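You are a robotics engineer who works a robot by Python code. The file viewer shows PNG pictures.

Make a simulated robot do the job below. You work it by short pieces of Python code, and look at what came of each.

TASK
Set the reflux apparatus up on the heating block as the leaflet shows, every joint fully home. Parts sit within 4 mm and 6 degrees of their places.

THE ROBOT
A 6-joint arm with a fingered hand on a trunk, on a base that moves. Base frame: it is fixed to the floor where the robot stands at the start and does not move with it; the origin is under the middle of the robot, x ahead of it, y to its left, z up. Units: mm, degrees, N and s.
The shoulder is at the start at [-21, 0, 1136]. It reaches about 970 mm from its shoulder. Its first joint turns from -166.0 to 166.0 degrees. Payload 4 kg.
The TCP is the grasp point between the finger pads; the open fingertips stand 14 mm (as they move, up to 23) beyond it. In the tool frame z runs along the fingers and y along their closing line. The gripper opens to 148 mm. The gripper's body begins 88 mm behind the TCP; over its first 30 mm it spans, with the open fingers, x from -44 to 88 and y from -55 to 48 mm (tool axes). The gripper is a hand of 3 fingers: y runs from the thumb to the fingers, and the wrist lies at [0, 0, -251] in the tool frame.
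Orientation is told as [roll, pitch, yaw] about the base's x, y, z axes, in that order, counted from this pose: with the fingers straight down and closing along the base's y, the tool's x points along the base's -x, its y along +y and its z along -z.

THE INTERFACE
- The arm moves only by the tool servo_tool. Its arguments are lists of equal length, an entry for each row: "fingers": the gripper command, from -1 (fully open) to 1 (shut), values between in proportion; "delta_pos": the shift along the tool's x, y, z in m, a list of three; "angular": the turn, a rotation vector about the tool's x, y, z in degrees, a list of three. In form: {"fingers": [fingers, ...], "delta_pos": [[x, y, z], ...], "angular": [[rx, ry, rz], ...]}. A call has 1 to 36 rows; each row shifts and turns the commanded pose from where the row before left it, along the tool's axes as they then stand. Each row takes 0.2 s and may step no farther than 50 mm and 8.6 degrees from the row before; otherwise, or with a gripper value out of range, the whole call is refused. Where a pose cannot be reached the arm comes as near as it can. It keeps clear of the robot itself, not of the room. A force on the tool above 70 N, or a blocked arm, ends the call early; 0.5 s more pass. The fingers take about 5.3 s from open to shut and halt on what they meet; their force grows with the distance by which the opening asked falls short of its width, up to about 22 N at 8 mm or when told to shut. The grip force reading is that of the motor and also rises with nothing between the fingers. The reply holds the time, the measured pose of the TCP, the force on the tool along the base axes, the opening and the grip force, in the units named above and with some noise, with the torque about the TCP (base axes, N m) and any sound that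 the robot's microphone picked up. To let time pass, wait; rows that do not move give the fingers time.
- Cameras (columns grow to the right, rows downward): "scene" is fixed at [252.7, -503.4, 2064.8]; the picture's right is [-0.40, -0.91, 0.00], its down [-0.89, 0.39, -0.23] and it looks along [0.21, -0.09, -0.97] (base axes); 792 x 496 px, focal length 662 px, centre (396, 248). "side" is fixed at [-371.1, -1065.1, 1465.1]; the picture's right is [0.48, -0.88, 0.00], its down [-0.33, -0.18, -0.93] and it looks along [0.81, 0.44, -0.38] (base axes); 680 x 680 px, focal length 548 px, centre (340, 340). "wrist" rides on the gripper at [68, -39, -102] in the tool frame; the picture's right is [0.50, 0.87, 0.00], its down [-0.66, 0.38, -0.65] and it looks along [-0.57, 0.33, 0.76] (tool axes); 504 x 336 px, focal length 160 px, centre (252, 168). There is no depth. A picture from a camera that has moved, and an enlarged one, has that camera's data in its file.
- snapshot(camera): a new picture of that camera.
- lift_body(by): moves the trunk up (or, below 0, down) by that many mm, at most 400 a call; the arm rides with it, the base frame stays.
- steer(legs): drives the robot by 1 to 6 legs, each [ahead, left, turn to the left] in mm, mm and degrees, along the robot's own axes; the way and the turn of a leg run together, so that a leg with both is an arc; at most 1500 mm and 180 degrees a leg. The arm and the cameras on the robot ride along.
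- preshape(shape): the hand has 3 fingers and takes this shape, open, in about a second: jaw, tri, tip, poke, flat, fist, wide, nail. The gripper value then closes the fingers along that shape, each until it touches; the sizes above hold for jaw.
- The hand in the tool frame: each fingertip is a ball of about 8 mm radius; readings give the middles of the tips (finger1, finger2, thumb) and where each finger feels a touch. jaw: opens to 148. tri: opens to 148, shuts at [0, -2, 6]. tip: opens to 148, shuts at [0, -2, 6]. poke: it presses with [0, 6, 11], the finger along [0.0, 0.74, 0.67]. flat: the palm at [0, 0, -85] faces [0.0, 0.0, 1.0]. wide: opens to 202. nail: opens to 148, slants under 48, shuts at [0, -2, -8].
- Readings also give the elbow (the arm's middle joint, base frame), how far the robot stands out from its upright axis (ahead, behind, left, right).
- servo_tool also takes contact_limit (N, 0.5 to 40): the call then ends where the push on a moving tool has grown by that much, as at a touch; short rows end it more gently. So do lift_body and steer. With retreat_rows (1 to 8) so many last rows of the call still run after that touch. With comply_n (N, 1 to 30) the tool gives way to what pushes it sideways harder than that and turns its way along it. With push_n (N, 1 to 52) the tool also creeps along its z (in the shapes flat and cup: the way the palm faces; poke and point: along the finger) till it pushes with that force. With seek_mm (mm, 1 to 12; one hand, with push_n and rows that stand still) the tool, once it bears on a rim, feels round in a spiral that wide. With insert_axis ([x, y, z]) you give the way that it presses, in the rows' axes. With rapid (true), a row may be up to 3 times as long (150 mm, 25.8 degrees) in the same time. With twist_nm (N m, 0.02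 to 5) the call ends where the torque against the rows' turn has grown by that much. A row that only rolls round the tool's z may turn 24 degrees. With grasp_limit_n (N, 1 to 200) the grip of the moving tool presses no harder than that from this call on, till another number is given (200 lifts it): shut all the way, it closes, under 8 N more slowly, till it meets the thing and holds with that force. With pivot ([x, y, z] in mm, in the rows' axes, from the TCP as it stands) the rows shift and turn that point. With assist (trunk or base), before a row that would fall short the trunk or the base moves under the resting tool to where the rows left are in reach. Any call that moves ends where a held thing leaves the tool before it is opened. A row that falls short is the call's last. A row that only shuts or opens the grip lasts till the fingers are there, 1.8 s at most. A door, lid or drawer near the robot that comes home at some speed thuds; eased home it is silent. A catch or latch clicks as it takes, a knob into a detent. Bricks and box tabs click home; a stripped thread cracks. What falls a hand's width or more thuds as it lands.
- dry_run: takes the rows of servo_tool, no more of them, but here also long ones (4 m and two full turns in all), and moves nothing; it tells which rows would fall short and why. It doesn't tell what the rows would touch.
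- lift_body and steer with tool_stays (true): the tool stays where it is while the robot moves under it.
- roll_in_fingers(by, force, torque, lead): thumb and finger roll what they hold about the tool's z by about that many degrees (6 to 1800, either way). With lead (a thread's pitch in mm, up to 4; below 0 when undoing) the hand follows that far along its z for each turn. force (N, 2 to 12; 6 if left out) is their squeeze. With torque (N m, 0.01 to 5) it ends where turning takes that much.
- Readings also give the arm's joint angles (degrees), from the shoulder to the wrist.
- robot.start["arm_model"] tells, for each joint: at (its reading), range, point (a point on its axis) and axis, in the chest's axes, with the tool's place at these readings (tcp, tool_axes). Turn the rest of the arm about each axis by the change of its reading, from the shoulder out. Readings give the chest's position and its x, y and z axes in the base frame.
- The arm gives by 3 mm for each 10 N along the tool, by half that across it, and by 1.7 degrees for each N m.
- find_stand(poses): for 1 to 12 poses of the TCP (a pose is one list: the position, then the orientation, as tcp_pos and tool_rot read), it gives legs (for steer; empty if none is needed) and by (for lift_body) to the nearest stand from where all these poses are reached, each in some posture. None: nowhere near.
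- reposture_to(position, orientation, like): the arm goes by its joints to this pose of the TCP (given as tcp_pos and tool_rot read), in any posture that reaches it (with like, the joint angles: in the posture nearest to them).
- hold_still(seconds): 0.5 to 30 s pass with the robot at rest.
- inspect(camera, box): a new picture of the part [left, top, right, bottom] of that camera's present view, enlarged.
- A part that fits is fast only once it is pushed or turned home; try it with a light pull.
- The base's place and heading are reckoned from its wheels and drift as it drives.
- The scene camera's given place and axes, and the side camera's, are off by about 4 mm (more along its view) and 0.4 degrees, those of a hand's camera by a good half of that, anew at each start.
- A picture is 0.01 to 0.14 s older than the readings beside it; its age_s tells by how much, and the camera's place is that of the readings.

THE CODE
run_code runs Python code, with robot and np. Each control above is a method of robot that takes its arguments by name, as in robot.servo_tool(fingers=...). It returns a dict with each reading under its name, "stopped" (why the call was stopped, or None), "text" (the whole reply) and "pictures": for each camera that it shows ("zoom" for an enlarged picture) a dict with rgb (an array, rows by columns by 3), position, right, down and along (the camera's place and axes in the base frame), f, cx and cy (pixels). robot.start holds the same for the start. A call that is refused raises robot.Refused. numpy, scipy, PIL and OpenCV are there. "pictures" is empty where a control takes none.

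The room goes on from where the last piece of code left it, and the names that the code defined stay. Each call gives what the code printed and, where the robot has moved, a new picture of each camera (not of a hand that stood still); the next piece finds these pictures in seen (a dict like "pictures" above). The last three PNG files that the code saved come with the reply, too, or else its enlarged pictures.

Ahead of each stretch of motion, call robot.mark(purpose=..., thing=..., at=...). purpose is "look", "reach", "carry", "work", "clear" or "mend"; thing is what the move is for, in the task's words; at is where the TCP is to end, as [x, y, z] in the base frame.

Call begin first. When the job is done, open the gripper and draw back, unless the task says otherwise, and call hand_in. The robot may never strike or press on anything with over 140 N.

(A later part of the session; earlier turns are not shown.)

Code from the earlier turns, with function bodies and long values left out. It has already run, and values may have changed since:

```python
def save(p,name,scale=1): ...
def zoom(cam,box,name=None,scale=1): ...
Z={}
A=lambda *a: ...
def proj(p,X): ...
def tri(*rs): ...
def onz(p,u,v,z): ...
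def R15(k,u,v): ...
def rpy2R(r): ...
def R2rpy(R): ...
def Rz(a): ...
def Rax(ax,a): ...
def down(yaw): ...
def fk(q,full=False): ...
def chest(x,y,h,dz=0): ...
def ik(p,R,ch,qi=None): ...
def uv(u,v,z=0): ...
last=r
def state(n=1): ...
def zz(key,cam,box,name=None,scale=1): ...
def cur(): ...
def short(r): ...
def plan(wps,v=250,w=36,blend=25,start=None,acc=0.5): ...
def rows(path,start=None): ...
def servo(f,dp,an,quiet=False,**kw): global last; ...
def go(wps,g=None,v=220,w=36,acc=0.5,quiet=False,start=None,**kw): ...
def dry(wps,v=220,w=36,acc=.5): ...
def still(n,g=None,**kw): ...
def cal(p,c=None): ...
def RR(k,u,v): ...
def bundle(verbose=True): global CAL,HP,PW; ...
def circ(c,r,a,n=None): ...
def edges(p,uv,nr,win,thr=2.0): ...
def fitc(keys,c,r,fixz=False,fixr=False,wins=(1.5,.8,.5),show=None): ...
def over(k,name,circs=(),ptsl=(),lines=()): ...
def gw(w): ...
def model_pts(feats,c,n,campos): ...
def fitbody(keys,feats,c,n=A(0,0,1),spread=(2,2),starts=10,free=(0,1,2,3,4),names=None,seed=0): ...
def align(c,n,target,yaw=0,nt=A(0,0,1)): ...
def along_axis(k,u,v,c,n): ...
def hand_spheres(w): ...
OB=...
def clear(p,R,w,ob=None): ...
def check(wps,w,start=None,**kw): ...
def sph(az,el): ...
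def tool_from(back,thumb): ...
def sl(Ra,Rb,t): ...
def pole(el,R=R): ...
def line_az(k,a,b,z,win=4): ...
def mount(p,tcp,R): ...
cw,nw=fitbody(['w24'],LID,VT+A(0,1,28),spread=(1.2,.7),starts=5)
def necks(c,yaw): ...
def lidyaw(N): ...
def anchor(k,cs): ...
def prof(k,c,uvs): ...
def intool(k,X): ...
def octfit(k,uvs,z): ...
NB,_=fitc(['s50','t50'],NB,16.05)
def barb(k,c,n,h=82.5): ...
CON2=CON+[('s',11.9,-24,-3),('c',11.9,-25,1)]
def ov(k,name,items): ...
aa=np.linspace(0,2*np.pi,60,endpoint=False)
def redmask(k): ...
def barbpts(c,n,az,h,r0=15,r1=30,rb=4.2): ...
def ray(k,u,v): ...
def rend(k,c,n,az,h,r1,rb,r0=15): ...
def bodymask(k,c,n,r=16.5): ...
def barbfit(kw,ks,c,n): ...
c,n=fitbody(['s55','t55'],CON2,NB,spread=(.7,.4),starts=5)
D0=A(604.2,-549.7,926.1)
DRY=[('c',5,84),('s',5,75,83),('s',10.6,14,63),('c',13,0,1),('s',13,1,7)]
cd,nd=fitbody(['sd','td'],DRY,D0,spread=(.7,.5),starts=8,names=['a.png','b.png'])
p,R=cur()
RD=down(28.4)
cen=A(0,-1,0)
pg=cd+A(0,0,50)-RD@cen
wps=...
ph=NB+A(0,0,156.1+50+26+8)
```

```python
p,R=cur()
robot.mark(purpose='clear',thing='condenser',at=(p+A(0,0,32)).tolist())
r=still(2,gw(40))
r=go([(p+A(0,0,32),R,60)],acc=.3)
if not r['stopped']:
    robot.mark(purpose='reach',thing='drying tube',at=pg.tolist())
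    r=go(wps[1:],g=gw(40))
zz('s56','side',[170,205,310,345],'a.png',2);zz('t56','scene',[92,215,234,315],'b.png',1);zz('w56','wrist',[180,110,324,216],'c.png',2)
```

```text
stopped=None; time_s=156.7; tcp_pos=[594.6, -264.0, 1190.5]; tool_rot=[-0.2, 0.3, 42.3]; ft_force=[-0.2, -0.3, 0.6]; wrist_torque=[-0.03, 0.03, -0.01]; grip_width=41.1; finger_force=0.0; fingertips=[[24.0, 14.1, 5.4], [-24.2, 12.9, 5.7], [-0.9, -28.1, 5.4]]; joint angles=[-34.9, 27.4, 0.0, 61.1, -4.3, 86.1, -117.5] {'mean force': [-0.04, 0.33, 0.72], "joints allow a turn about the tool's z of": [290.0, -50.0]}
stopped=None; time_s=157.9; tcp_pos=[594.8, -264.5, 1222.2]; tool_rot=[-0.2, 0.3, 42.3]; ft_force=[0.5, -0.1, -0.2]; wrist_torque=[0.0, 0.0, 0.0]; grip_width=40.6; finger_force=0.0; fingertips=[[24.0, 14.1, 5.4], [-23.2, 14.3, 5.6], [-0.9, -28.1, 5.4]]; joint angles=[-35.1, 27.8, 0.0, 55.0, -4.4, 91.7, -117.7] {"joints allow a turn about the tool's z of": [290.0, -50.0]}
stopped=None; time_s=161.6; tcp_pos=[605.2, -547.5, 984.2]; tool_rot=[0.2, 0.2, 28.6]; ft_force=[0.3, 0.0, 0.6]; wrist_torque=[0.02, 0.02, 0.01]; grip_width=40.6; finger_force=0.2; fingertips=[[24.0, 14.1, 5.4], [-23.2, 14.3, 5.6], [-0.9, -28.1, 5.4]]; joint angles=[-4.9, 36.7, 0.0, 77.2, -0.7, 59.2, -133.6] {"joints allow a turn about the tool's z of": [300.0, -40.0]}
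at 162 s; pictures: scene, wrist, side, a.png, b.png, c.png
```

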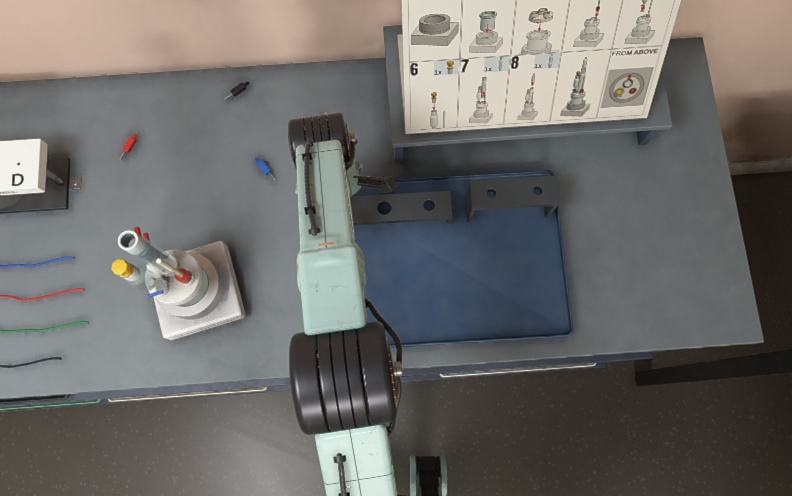

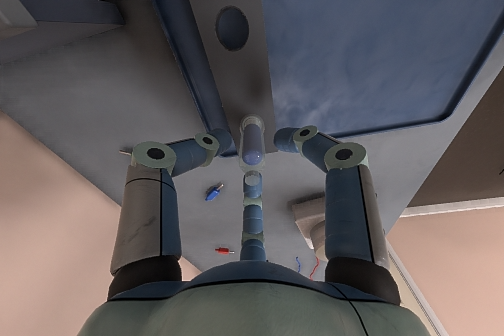

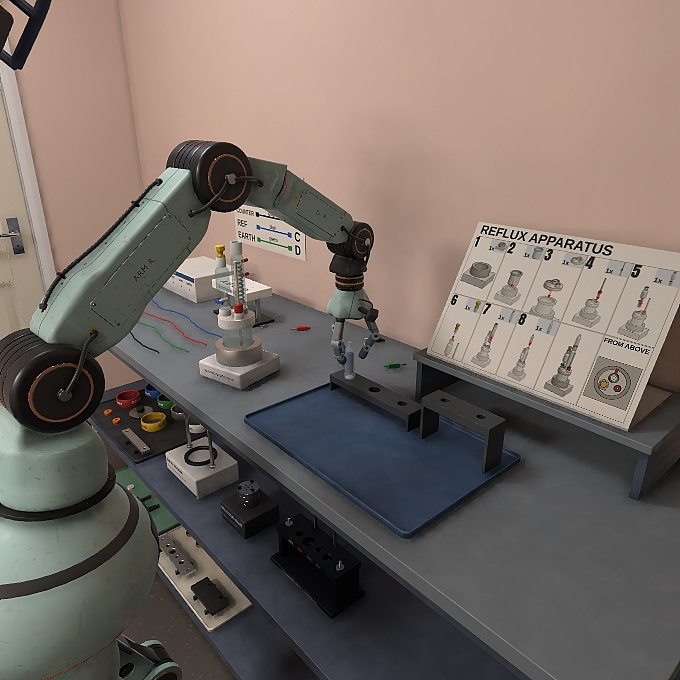

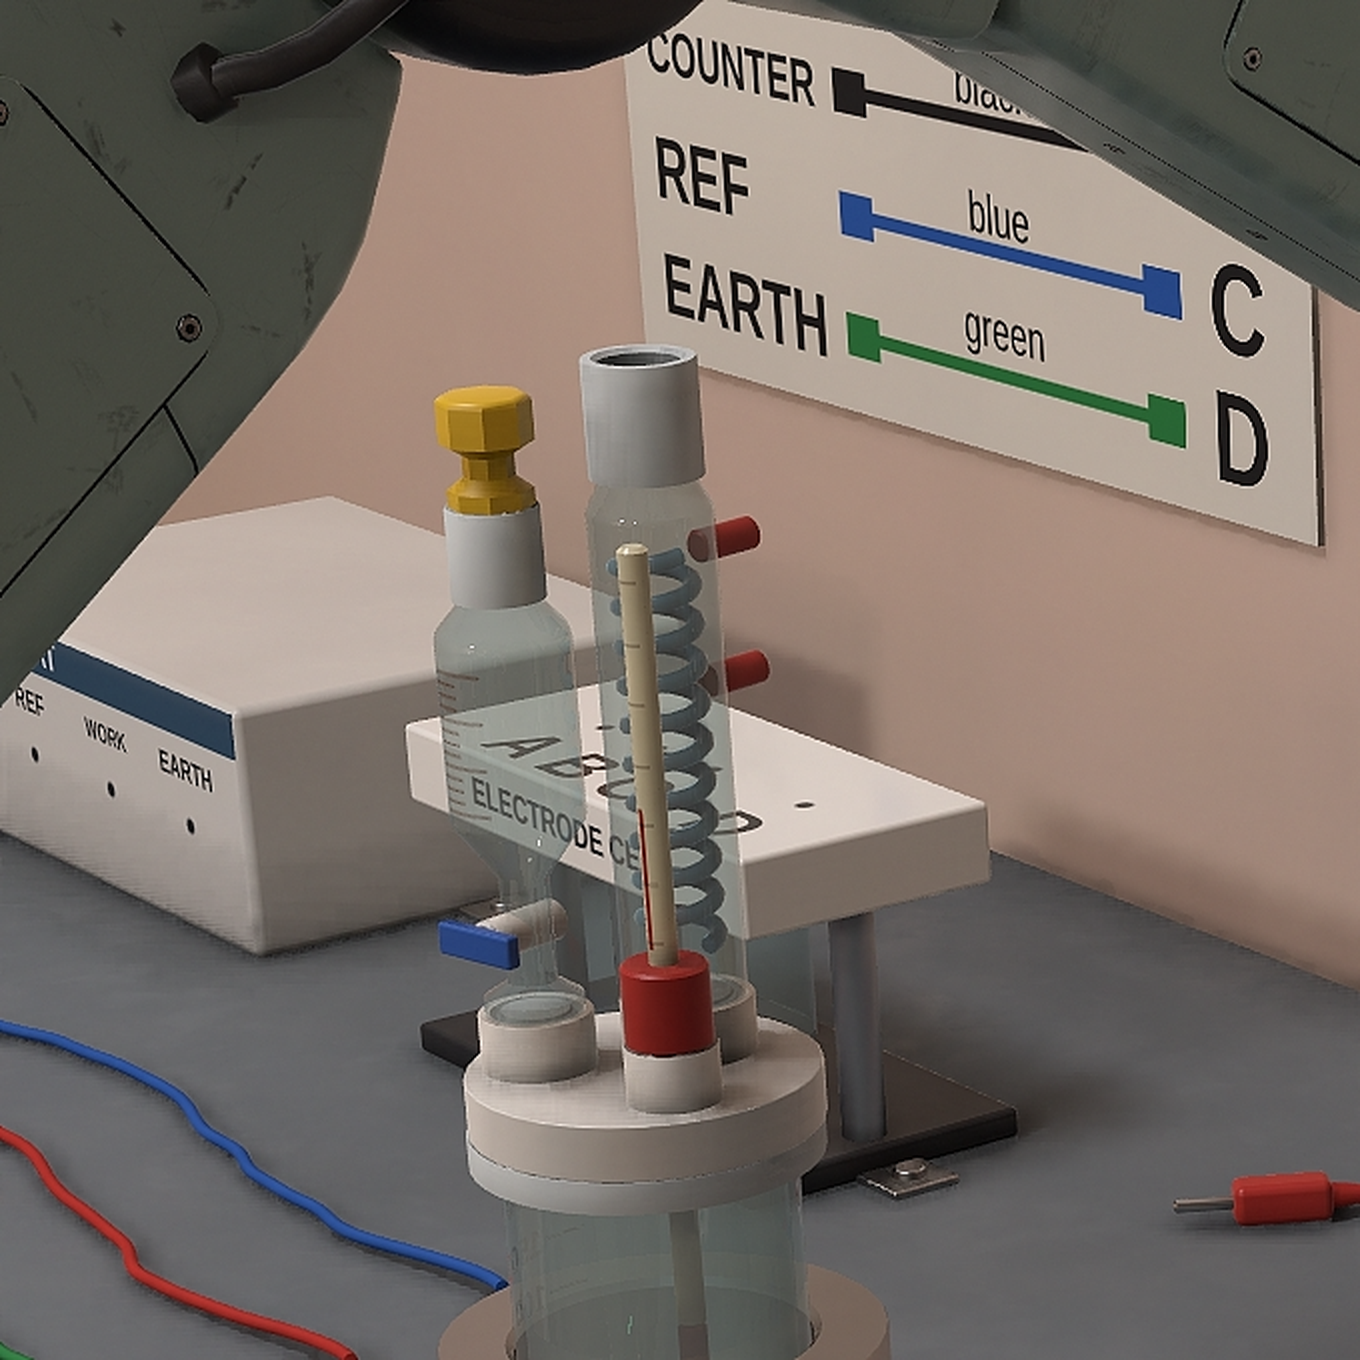

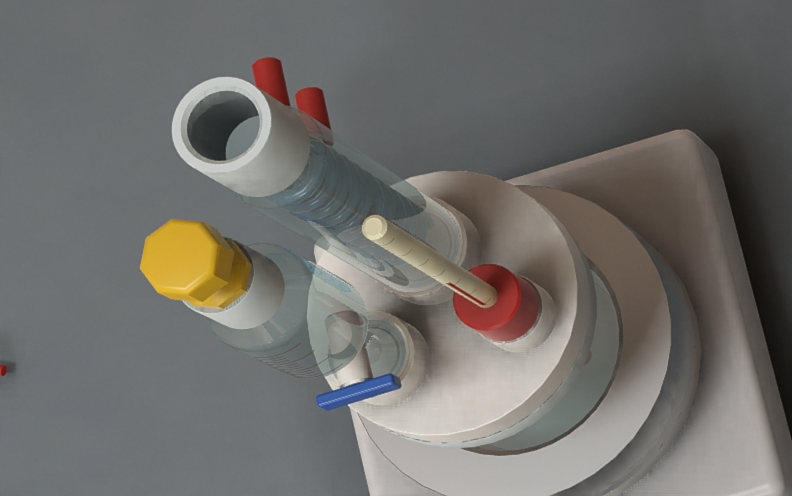

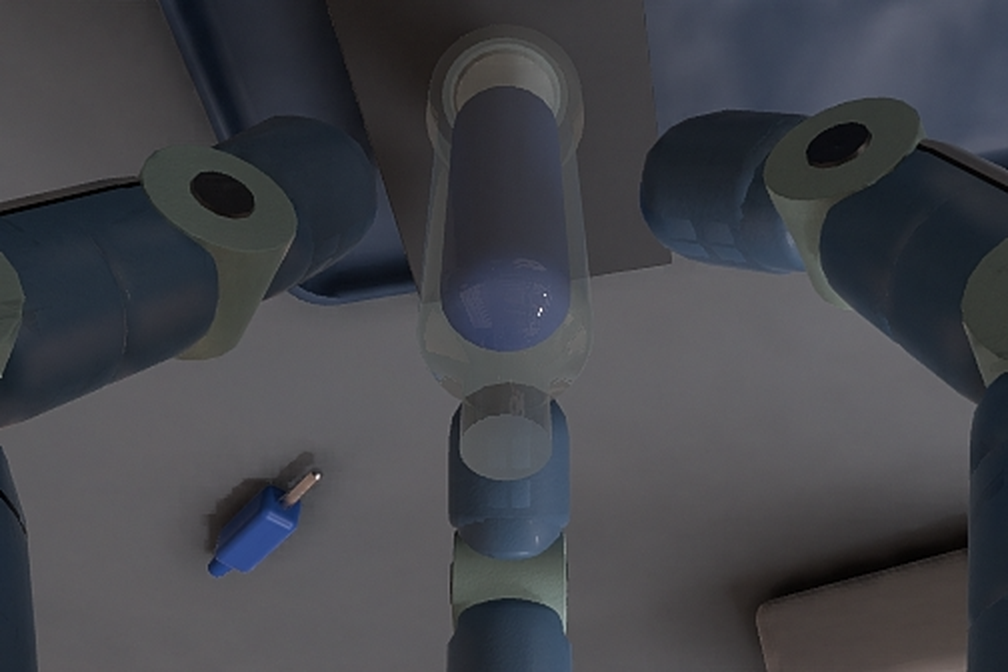

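```python
CT,_r=fitc(['s56','t56'],NB+A(0,0,156.1),13.35);print(CT-NB)
cC,nC=fitbody(['s56','t56'],CON2,NB,spread=(.7,.4),starts=5);print(cC-NB)
print('barbs',line_az('t56',(282,63),(288,98),1154,3),line_az('t56',(323,94),(329,122),1121,3))
cw,nw=fitbody(['w56'],DRY,cd,spread=(1.5,.5),starts=10,free=(0,1),names=['a.png'])
print('tube in tool',intool('w56',cw+A(0,0,54)))
# how the condenser sat in the hand
Z['w55']['scale']=2
cq,_=fitc(['w55'],NB+A(1,-2,156.1),13.35,fixr=True,wins=(3,1.5,.6));print('cond in tool',intool('w55',cq))
```

```text
circle ['s56', 't56'] [ 593.36 -264.09 1202.96   13.3 ] med res 0.04 n 213
[ -0.66   0.72 155.72]
body ['s56', 't56'] [ 593.58 -263.83 1047.18] axis(deg) [-0.1  -0.16] scores [0.429, 0.428, 0.428, 0.425]
[-0.44  0.98 -0.06]
Traceback (most recent call last):
  File "code87", line 3, in <module>
    print('barbs',line_az('t56',(282,63),(288,98),1154,3),line_az('t56',(323,94),(329,122),1121,3))
                  ~~~~~~~^^^^^^^^^^^^^^^^^^^^^^^^^^^^^^^^
  File "code40", line 3, in line_az
    e,ok=edges(p,u,nr,win,1.0);P=np.array([onz(p,*q,z) for q in e[ok]])[:,:2].astype('float32')
                                           ~~~^^^^^^^^
  File "code7", line 19, in onz
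    o,d=ray(p,u,v);return o+d*(z-o[2])/d[2]
        ~~~^^^^^^^
  File "code81", line 4, in ray
    p=cal(Z[k]);d=p['along']+(u-p['cx'])/p['f']*p['right']+(v-p['cy'])/p['f']*p['down'];return p['position'],d/np.linalg.norm(d)
          ~^^^
TypeError: unhashable type: 'dict'
at 162 s; pictures: none, as the robot has not moved
```

```python
def ray(p,u,v):
    d=np.array(p['along'])+(u-p['cx'])/p['f']*np.array(p['right'])+(v-p['cy'])/p['f']*np.array(p['down']);return np.array(p['position'],float),d/np.linalg.norm(d)
print('barbs',line_az('t56',(282,66),(288,98),1154,3),line_az('t56',(323,96),(329,122),1121,3))
cw,nw=fitbody(['w56'],DRY,cd,spread=(1.5,.5),starts=10,free=(0,1),names=['a.png'])
print('tube in tool',intool('w56',cw+A(0,0,54)))
cq,_=fitc(['w55'],NB+A(1,-2,156.1),13.35,fixr=True,wins=(3,1.5,.6));print('cond in tool',intool('w55',cq));over('w55','b.png',[(cq,13.35)])
```

```text
barbs -7.0175095 -7.504513
body ['w56'] [ 605.48 -552.8   926.35] axis(deg) [0. 0.] scores [0.324, 0.324, 0.324, 0.324]
tube in tool [ 1.33 -2.27  5.  ]
circle ['w55'] [ 595.92 -266.91 1203.04   13.35] med res 0.05 n 119
cond in tool [  0.9   -1.78 -11.65]
at 162 s; pictures: a.png, b.png
```

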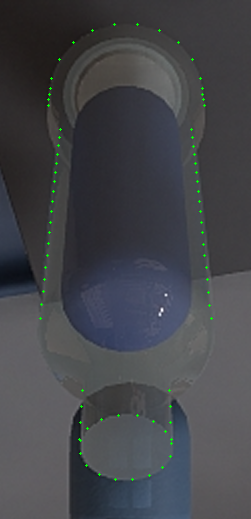

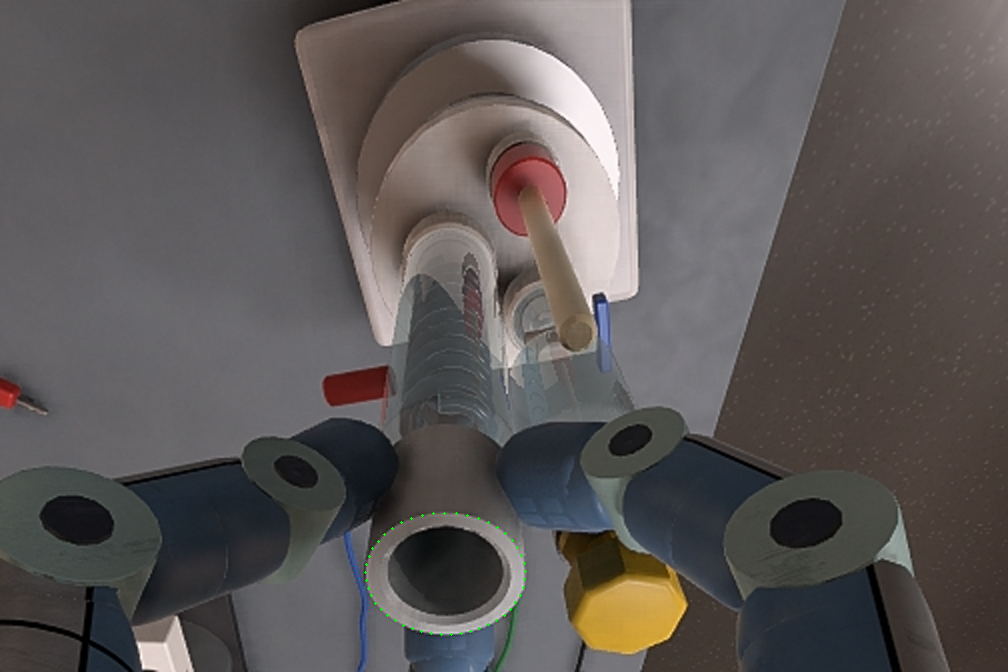

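```python
p,R=cur();q=p+R@A(.43,-.45,8)
robot.mark(purpose='reach',thing='drying tube',at=q.tolist())
r=go([(q,R,20)],g=lambda i,n,q_:gw(40-(i+1)/n*13),acc=.2)
r=still(3,gw(16.5),grasp_limit_n=12)
zz('s57','side',[315,320,385,390],'a.png',1);zz('w57','wrist',[180,110,324,216],'c.png',2)
cw2,nw2=fitbody(['w57'],DRY,cw,spread=(.7,.5),starts=6,free=(0,1,3,4));print(intool('w57',cw2))
```

```text
stopped=None; time_s=162.9; tcp_pos=[603.4, -549.1, 977.9]; tool_rot=[0.2, 0.2, 28.6]; ft_force=[-0.5, 0.5, 0.5]; wrist_torque=[0.01, 0.01, -0.02]; grip_width=28.8; finger_force=0.2; fingertips=[[14.8, 7.9, 4.5], [-14.6, 8.7, 4.1], [0.5, -20.4, 4.7]]; joint angles=[-4.8, 37.1, 0.0, 77.8, -0.7, 58.3, -133.6] {'touch': [[9.0, 4.3, 3.8], [-8.0, 4.6, 4.0], [0.3, -13.4, 3.7]], "joints allow a turn about the tool's z of": [300.0, -40.0]}
stopped=None; time_s=164.2; tcp_pos=[603.5, -549.1, 977.8]; tool_rot=[0.2, 0.2, 28.6]; ft_force=[0.0, -0.3, -0.9]; wrist_torque=[0.01, -0.02, 0.02]; grip_width=21.1; finger_force=12.4; fingertips=[[14.5, 8.5, 4.4], [-14.1, 8.3, 5.0], [0.5, -15.9, 4.2]]; joint angles=[-4.8, 37.1, 0.0, 77.8, -0.7, 58.2, -133.6] {'mean force': [-0.13, -0.1, 0.19], 'touch': [[9.1, 5.5, 4.7], [-10.6, 4.2, 5.1], [0.1, -11.3, 4.7]], "joints allow a turn about the tool's z of": [300.0, -40.0]}
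body ['w57'] [ 604.73 -549.96  926.35] axis(deg) [0.02 0.56] scores [0.271, 0.271, 0.271, 0.271]
[ 0.23 -1.64 50.9 ]
at 164 s; pictures: scene, wrist, side, a.png, c.png
```

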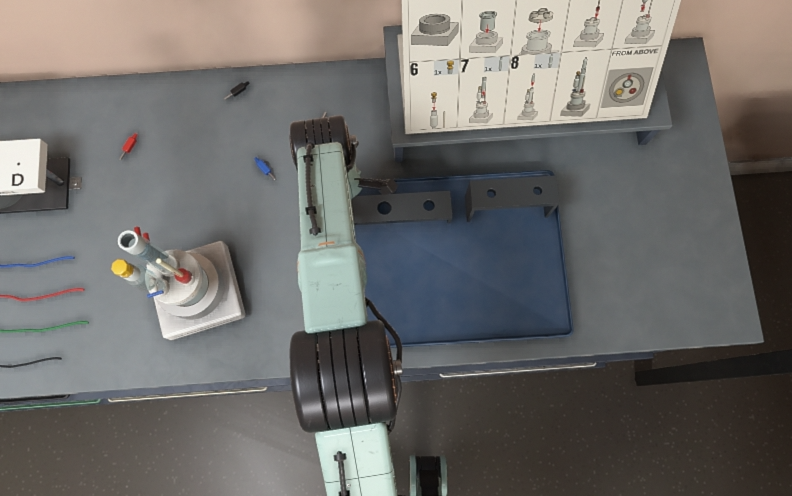

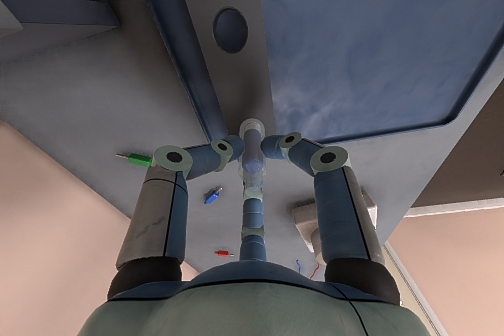

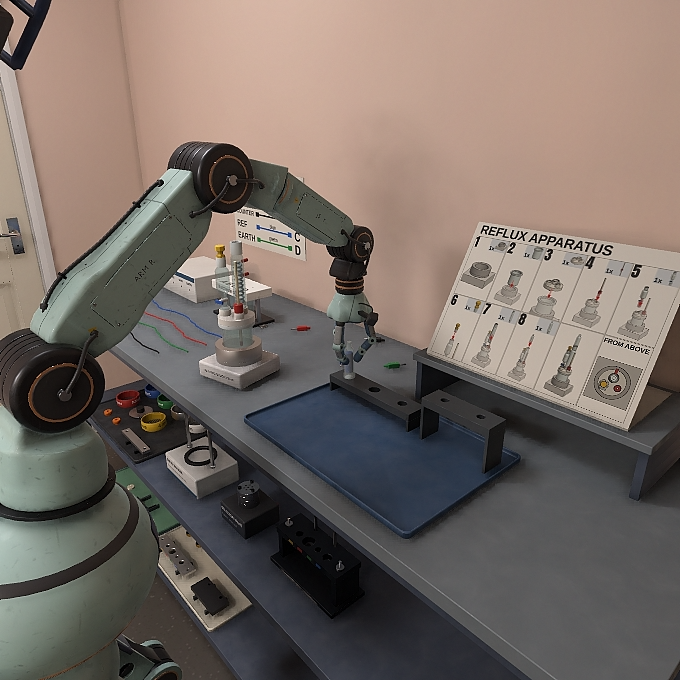

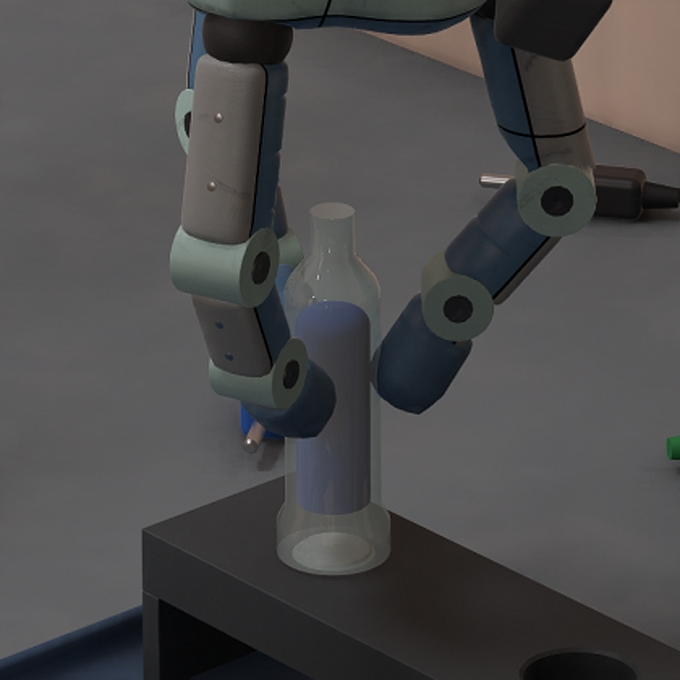

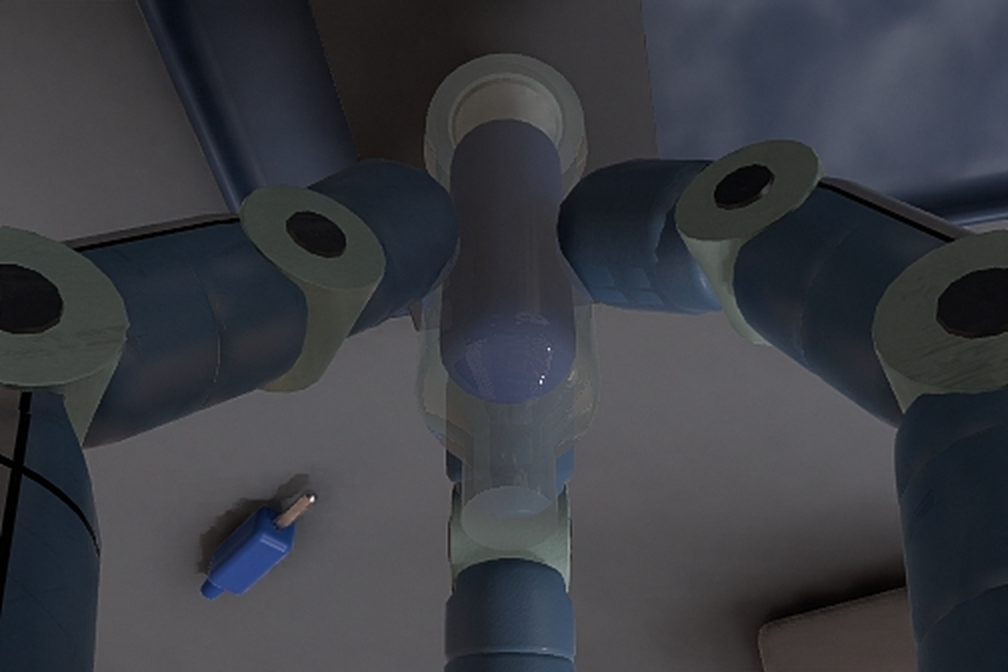

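```python
p,R=cur();ph=CT+A(1.2,0,51.5+26+9)
robot.mark(purpose='carry',thing='drying tube',at=(CT+A(1.2,0,51.5)).tolist())
r=go([(p+A(0,0,34),R,25)],acc=.2,contact_limit=5)
zz('s58','side',[315,315,385,385],'a.png',1);zz('w58','wrist',[180,110,324,216],'c.png',2)
DRY2=DRY+[('s',9.4,-22,-3),('c',9.4,-25,1)]
cw2,nw2=fitbody(['w58'],DRY,cw2+A(0,0,34),spread=(.7,.5),starts=6,free=(0,1,3,4));print(intool('w58',cw2))
cs_,ns_=fitbody(['s58'],DRY2,cd+A(0,0,34),spread=(.7,.5),starts=6,free=(1,2,4),names=['b.png'])
```

```text
stopped=None; time_s=166.2; tcp_pos=[603.5, -549.4, 1011.0]; tool_rot=[0.2, 0.2, 28.6]; ft_force=[-0.6, 0.4, -0.6]; wrist_torque=[-0.05, 0.03, 0.03]; grip_width=21.1; finger_force=11.9; fingertips=[[14.5, 8.5, 4.4], [-14.1, 8.3, 5.0], [0.5, -15.9, 4.2]]; joint angles=[-4.8, 34.8, 0.0, 76.0, -0.7, 62.3, -133.7] {'touch': [[8.9, 6.5, 4.8], [-10.9, 4.9, 5.2], [-0.1, -11.3, 5.7]], "joints allow a turn about the tool's z of": [300.0, -30.0]}
body ['w58'] [ 604.08 -550.95  960.35] axis(deg) [0.32 0.16] scores [0.254, 0.254, 0.254, 0.254]
[ 0.07 -1.03 50.9 ]
body ['s58'] [ 603.77 -548.49  961.54] axis(deg) [0.   0.12] scores [0.369, 0.369, 0.369, 0.368]
at 166 s; pictures: scene, wrist, side, a.png, c.png, b.png
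```

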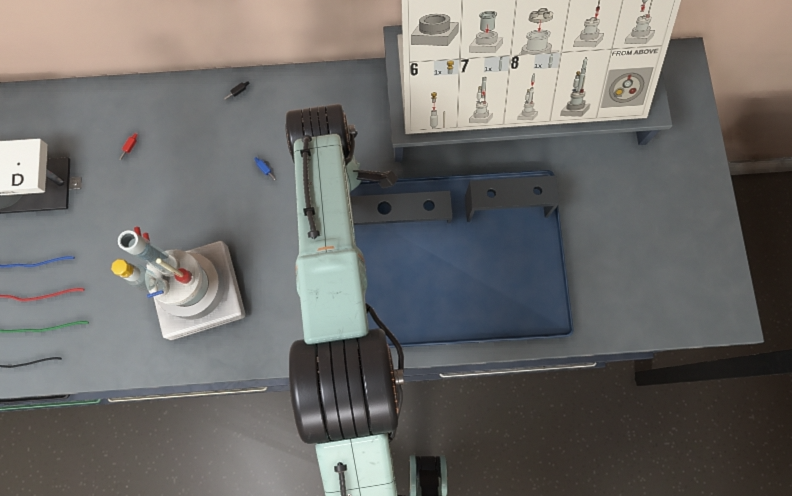

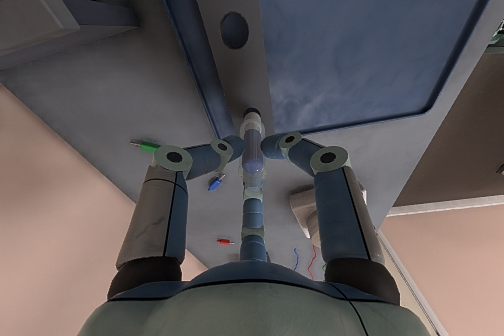

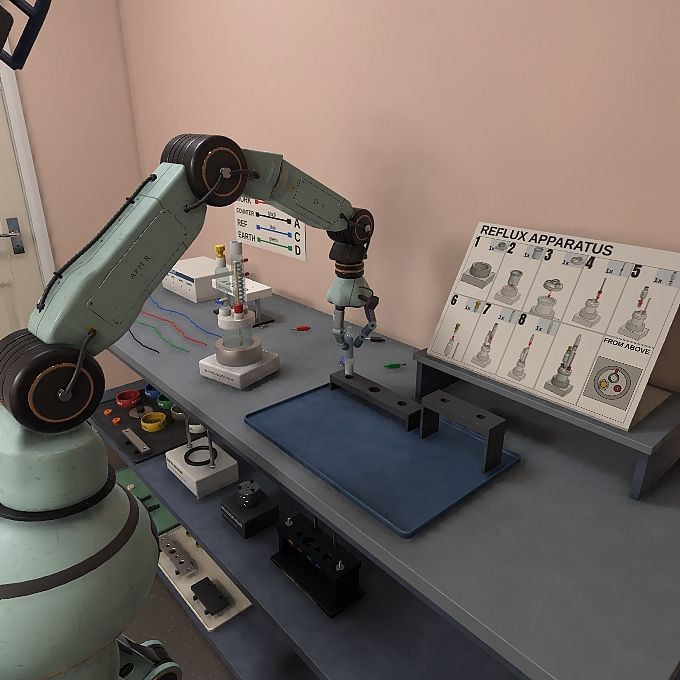

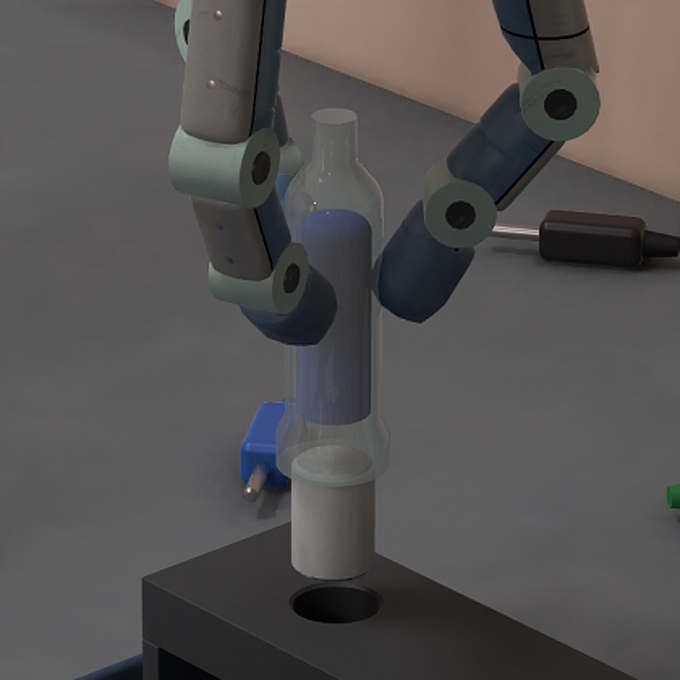

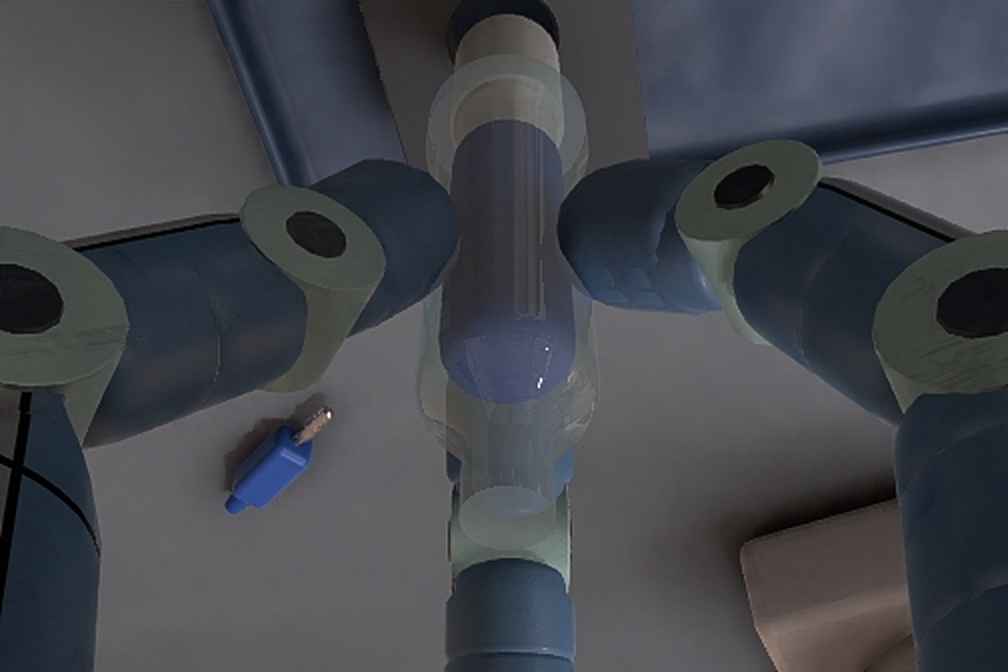

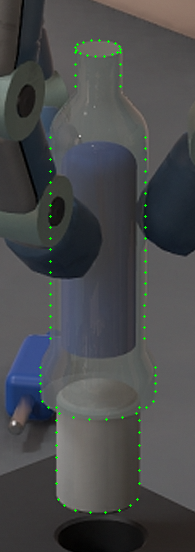

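```python
OB.pop('dry');OB.pop('drytop')
p,R=cur();R2=Rz(14)@R;ph=A(594.5,-263.9,1287.5)
wp=[(p+A(0,5,60),sl(R,R2,.1),160),(A(598,-400,1275),sl(R,R2,.8),230),(ph+A(1,-60,11),R2,180),(ph+A(0,-8,7),R2,110),(ph,R2,40)]
check(wp,21);P=plan(wp);print(np.array([q[0] for q in P])[-9:])
r=go(wp)
zz('s59','side',[195,185,275,265],'a.png',1);zz('t59','scene',[75,200,170,260],'b.png',1);zz('w59','wrist',[177,90,327,205],'c.png',2)
```

```text
16 rows; q end [ -35.42   32.95    0.     34.7    -4.12  106.89 -118.74] max step [3.56 2.11 0.   6.61 0.44 6.15 2.2 ]
{'vessel': (193, 'finger', 4), 'ring': (207, 'finger', 0), 'base': (185, 'finger', 0), 'tray': (116, 'finger', 0), 'therm': (105, 'finger', 15), 'rack1': (88, 'finger', 0), 'rack1b': (111, 'finger', 0), 'necks': (189, 'finger', 4), 'cap': (184, 'finger', 5), 'fun': (134, 'finger', 15), 'funtop': (78, 'finger', 15), 'cond': (98, 'finger', 15), 'condtop': (70, 'finger', 15)}
[[ 598.7  -418.08 1246.76]
 [ 597.66 -388.74 1272.55]
 [ 596.59 -356.83 1288.12]
 [ 595.71 -327.02 1294.62]
 [ 595.08 -301.79 1296.58]
 [ 594.73 -282.7  1294.52]
 [ 594.54 -270.1  1291.3 ]
 [ 594.5  -265.15 1288.59]
 [ 594.5  -263.9  1287.5 ]]
stopped=None; time_s=169.8; tcp_pos=[594.3, -262.6, 1285.9]; tool_rot=[-0.3, 0.2, 42.5]; ft_force=[0.0, 0.6, -0.8]; wrist_torque=[0.01, 0.02, -0.03]; grip_width=20.6; finger_force=12.2; fingertips=[[14.5, 8.5, 4.4], [-14.1, 8.3, 5.0], [0.5, -15.9, 4.2]]; joint angles=[-35.8, 31.9, 0.0, 37.0, -4.6, 105.3, -118.3] {'touch': [[8.7, 5.7, 5.4], [-9.2, 4.9, 5.5], [-0.4, -10.9, 5.4]], "joints allow a turn about the tool's z of": [290.0, -50.0]}
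at 170 s; pictures: scene, wrist, side, a.png, b.png, c.png
```

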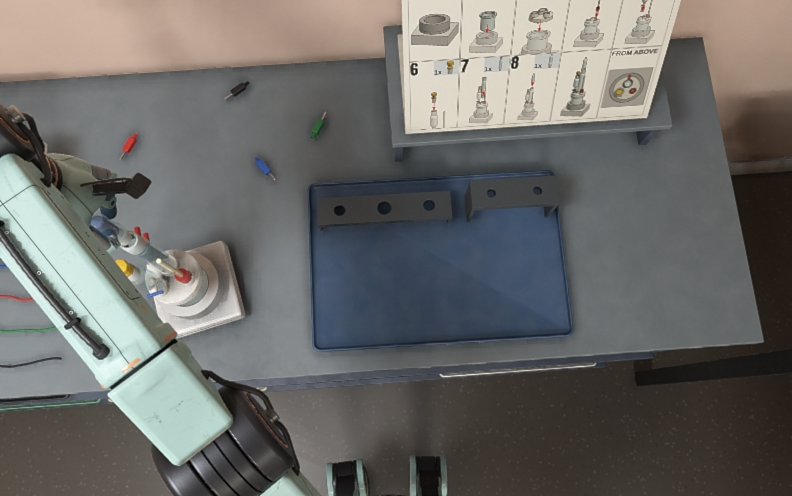

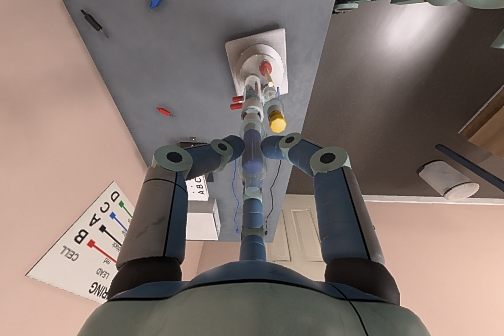

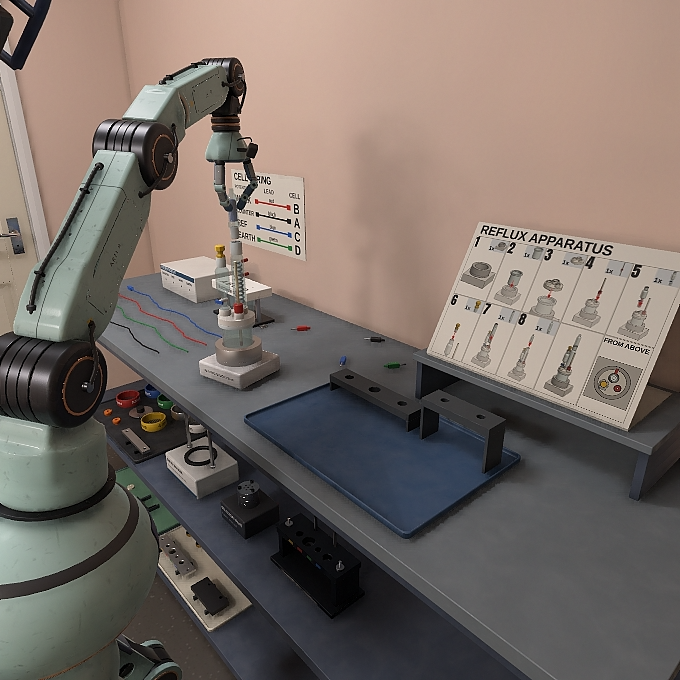

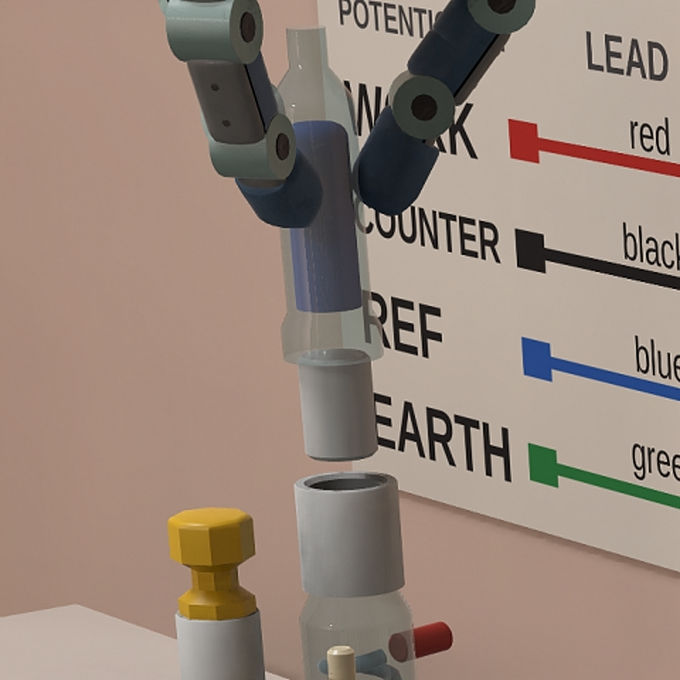

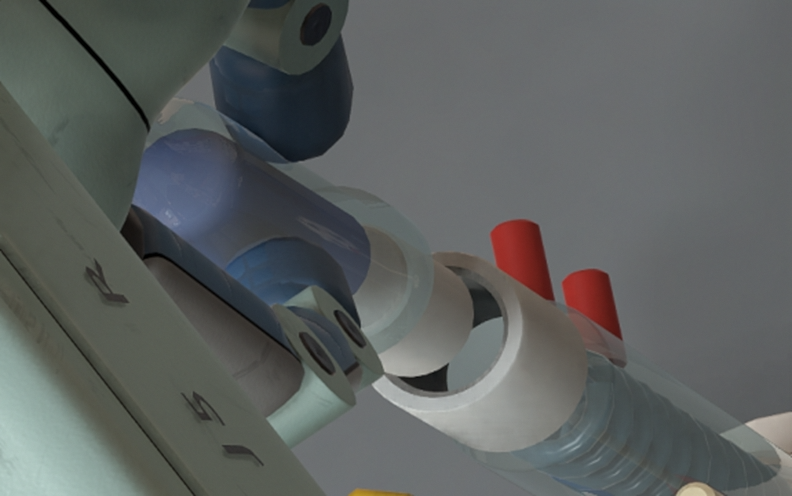

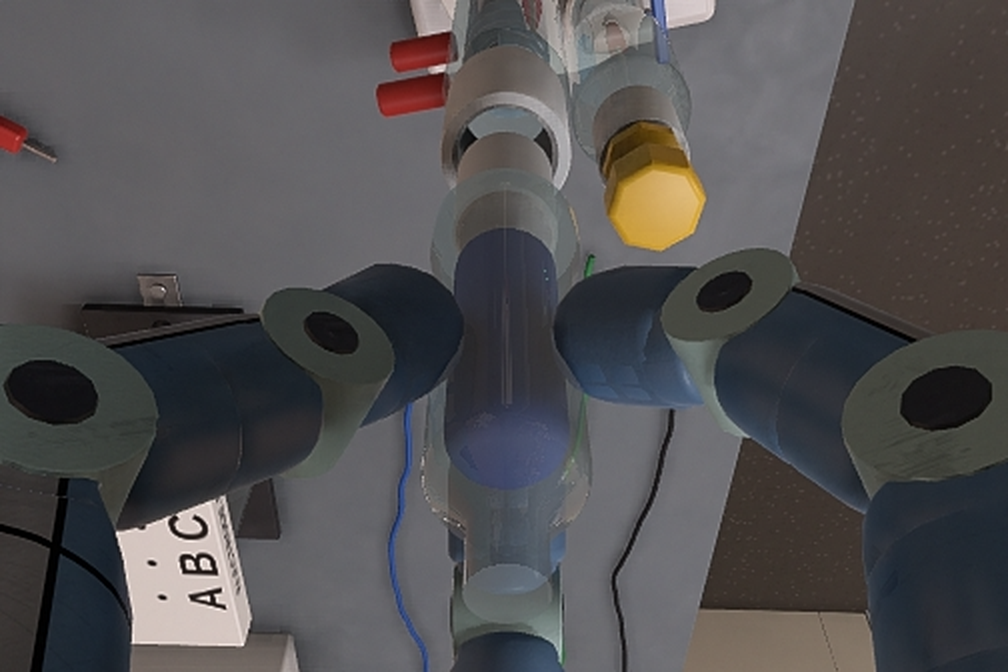

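```python
CT2,_=fitc(['s59','t59'],CT,13.3,fixr=True)
c,n=fitbody(['s59','t59'],DRY2,CT+A(0,1,33),spread=(.8,.5),starts=8);print(c-CT2,c-25.5*n-CT2)
cq,_=fitc(['w59'],CT2+A(1.5,-3,0),13.3,fixr=True,fixz=True,wins=(2,1,.5));Z['w59']['position']=np.array(Z['w59']['position'])-(cq-CT2)
c2,n2=fitbody(['s59','t59','w59'],DRY2,c,n,spread=(.5,.3),starts=6);print(c2-CT2,c2-25.5*n2-CT2)
for k,nm in (('s59','a.png'),('t59','b.png'),('w59','c.png')):
    ov(k,nm,[(model_pts(DRY2,c2,n2,cal(Z[k])['position'].copy())[0],(0,255,0)),(circ(CT2,13.3,aa),(255,0,0))])
```

```text
circle ['s59', 't59'] [ 593.39 -264.06 1202.85   13.3 ] med res 0.10 n 165
body ['s59', 't59'] [ 593.85 -263.09 1235.48] axis(deg) [-0.39  0.17] scores [0.351, 0.351, 0.351, 0.351]
[ 0.46  0.96 32.63] [0.63 0.89 7.14]
circle ['w59'] [ 595.41 -266.36 1202.85   13.3 ] med res 0.09 n 89
body ['s59', 't59', 'w59'] [ 593.68 -263.09 1235.54] axis(deg) [-0.49 -0.02] scores [0.321, 0.32, 0.32, 0.32]
[ 0.29  0.97 32.7 ] [0.51 0.98 7.2 ]
at 170 s; pictures: a.png, b.png, c.png
```

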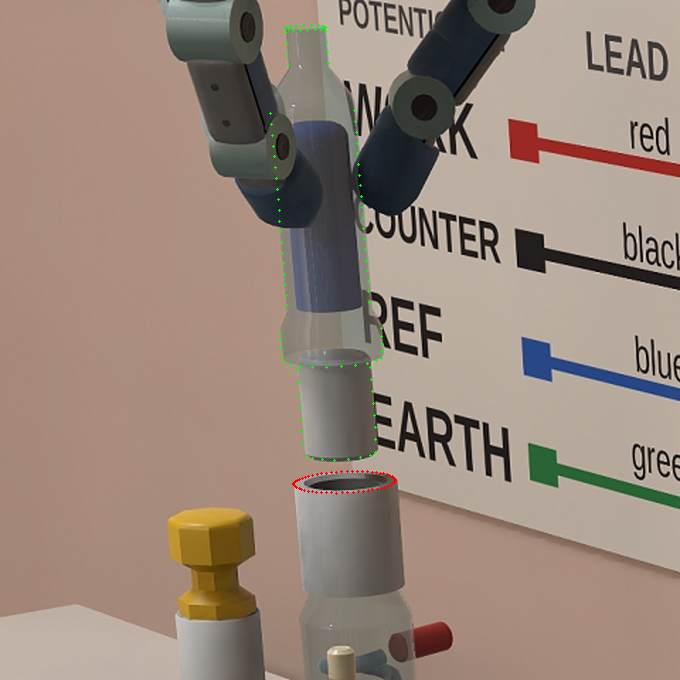

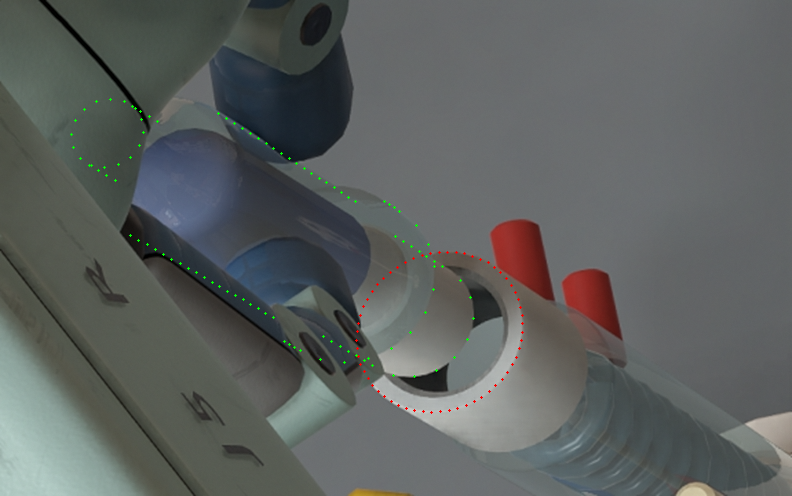

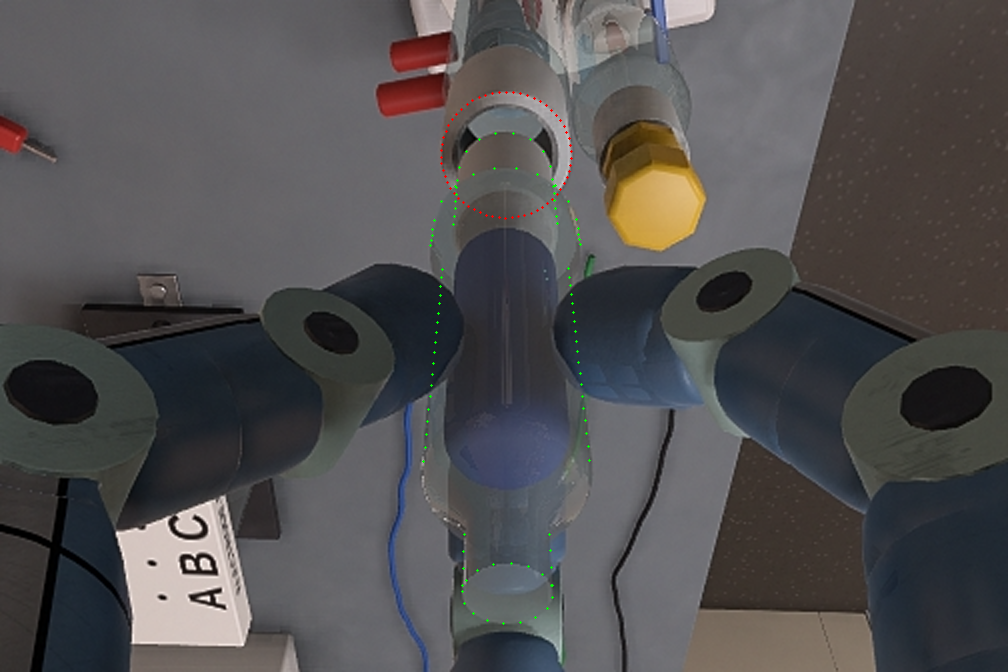

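```python
b=c2-25.5*n2;w1=align(b,n2,CT2+A(0,0,2));w2=align(b,n2,CT2+A(0,0,-29));print(w1[0],w2[0])
robot.mark(purpose='work',thing='drying tube',at=w2[0].tolist())
r=go([(*w1,8),(*w2,15)],acc=.2,contact_limit=4)
zz('s60','side',[195,190,275,270],'a.png',1);zz('t60','scene',[75,200,170,260],'b.png',1);zz('w60','wrist',[177,90,327,205],'c.png',2)
c,n=fitbody(['s60','t60'],DRY,CT2+A(0,0,0),spread=(.8,.5),starts=6);print(c-CT2)
```

```text
[ 594.44 -263.55 1280.7 ] [ 594.44 -263.55 1249.7 ]
stopped=stopped in row 15: the force on the tool changed by as much as was asked; the commanded pose now lies on the row's line, as far along as the tool got; time_s=173.6; tcp_pos=[594.1, -263.4, 1252.6]; tool_rot=[0.2, 0.3, 42.5]; ft_force=[0.4, 0.8, 1.9]; wrist_torque=[-0.02, 0.0, -0.05]; grip_width=20.6; finger_force=11.9; fingertips=[[14.5, 8.5, 4.4], [-14.1, 8.3, 5.0], [0.5, -15.9, 4.2]]; joint angles=[-35.3, 29.2, 0.0, 47.6, -4.1, 97.9, -118.1] {'touch': [[9.0, 7.0, 4.9], [-9.7, 4.1, 5.5], [-0.2, -11.1, 5.2]], "joints allow a turn about the tool's z of": [290.0, -50.0], 'stopped in row 15': "the force on the tool changed by as much as was asked; the commanded pose now lies on the row's line, as far along as the tool got"}
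body ['s60', 't60'] [ 593.66 -263.08 1202.82] axis(deg) [-0.56 -0.64] scores [0.334, 0.334, 0.333, 0.332]
[ 0.27  0.98 -0.03]
at 174 s; pictures: scene, wrist, side, a.png, b.png, c.png
```

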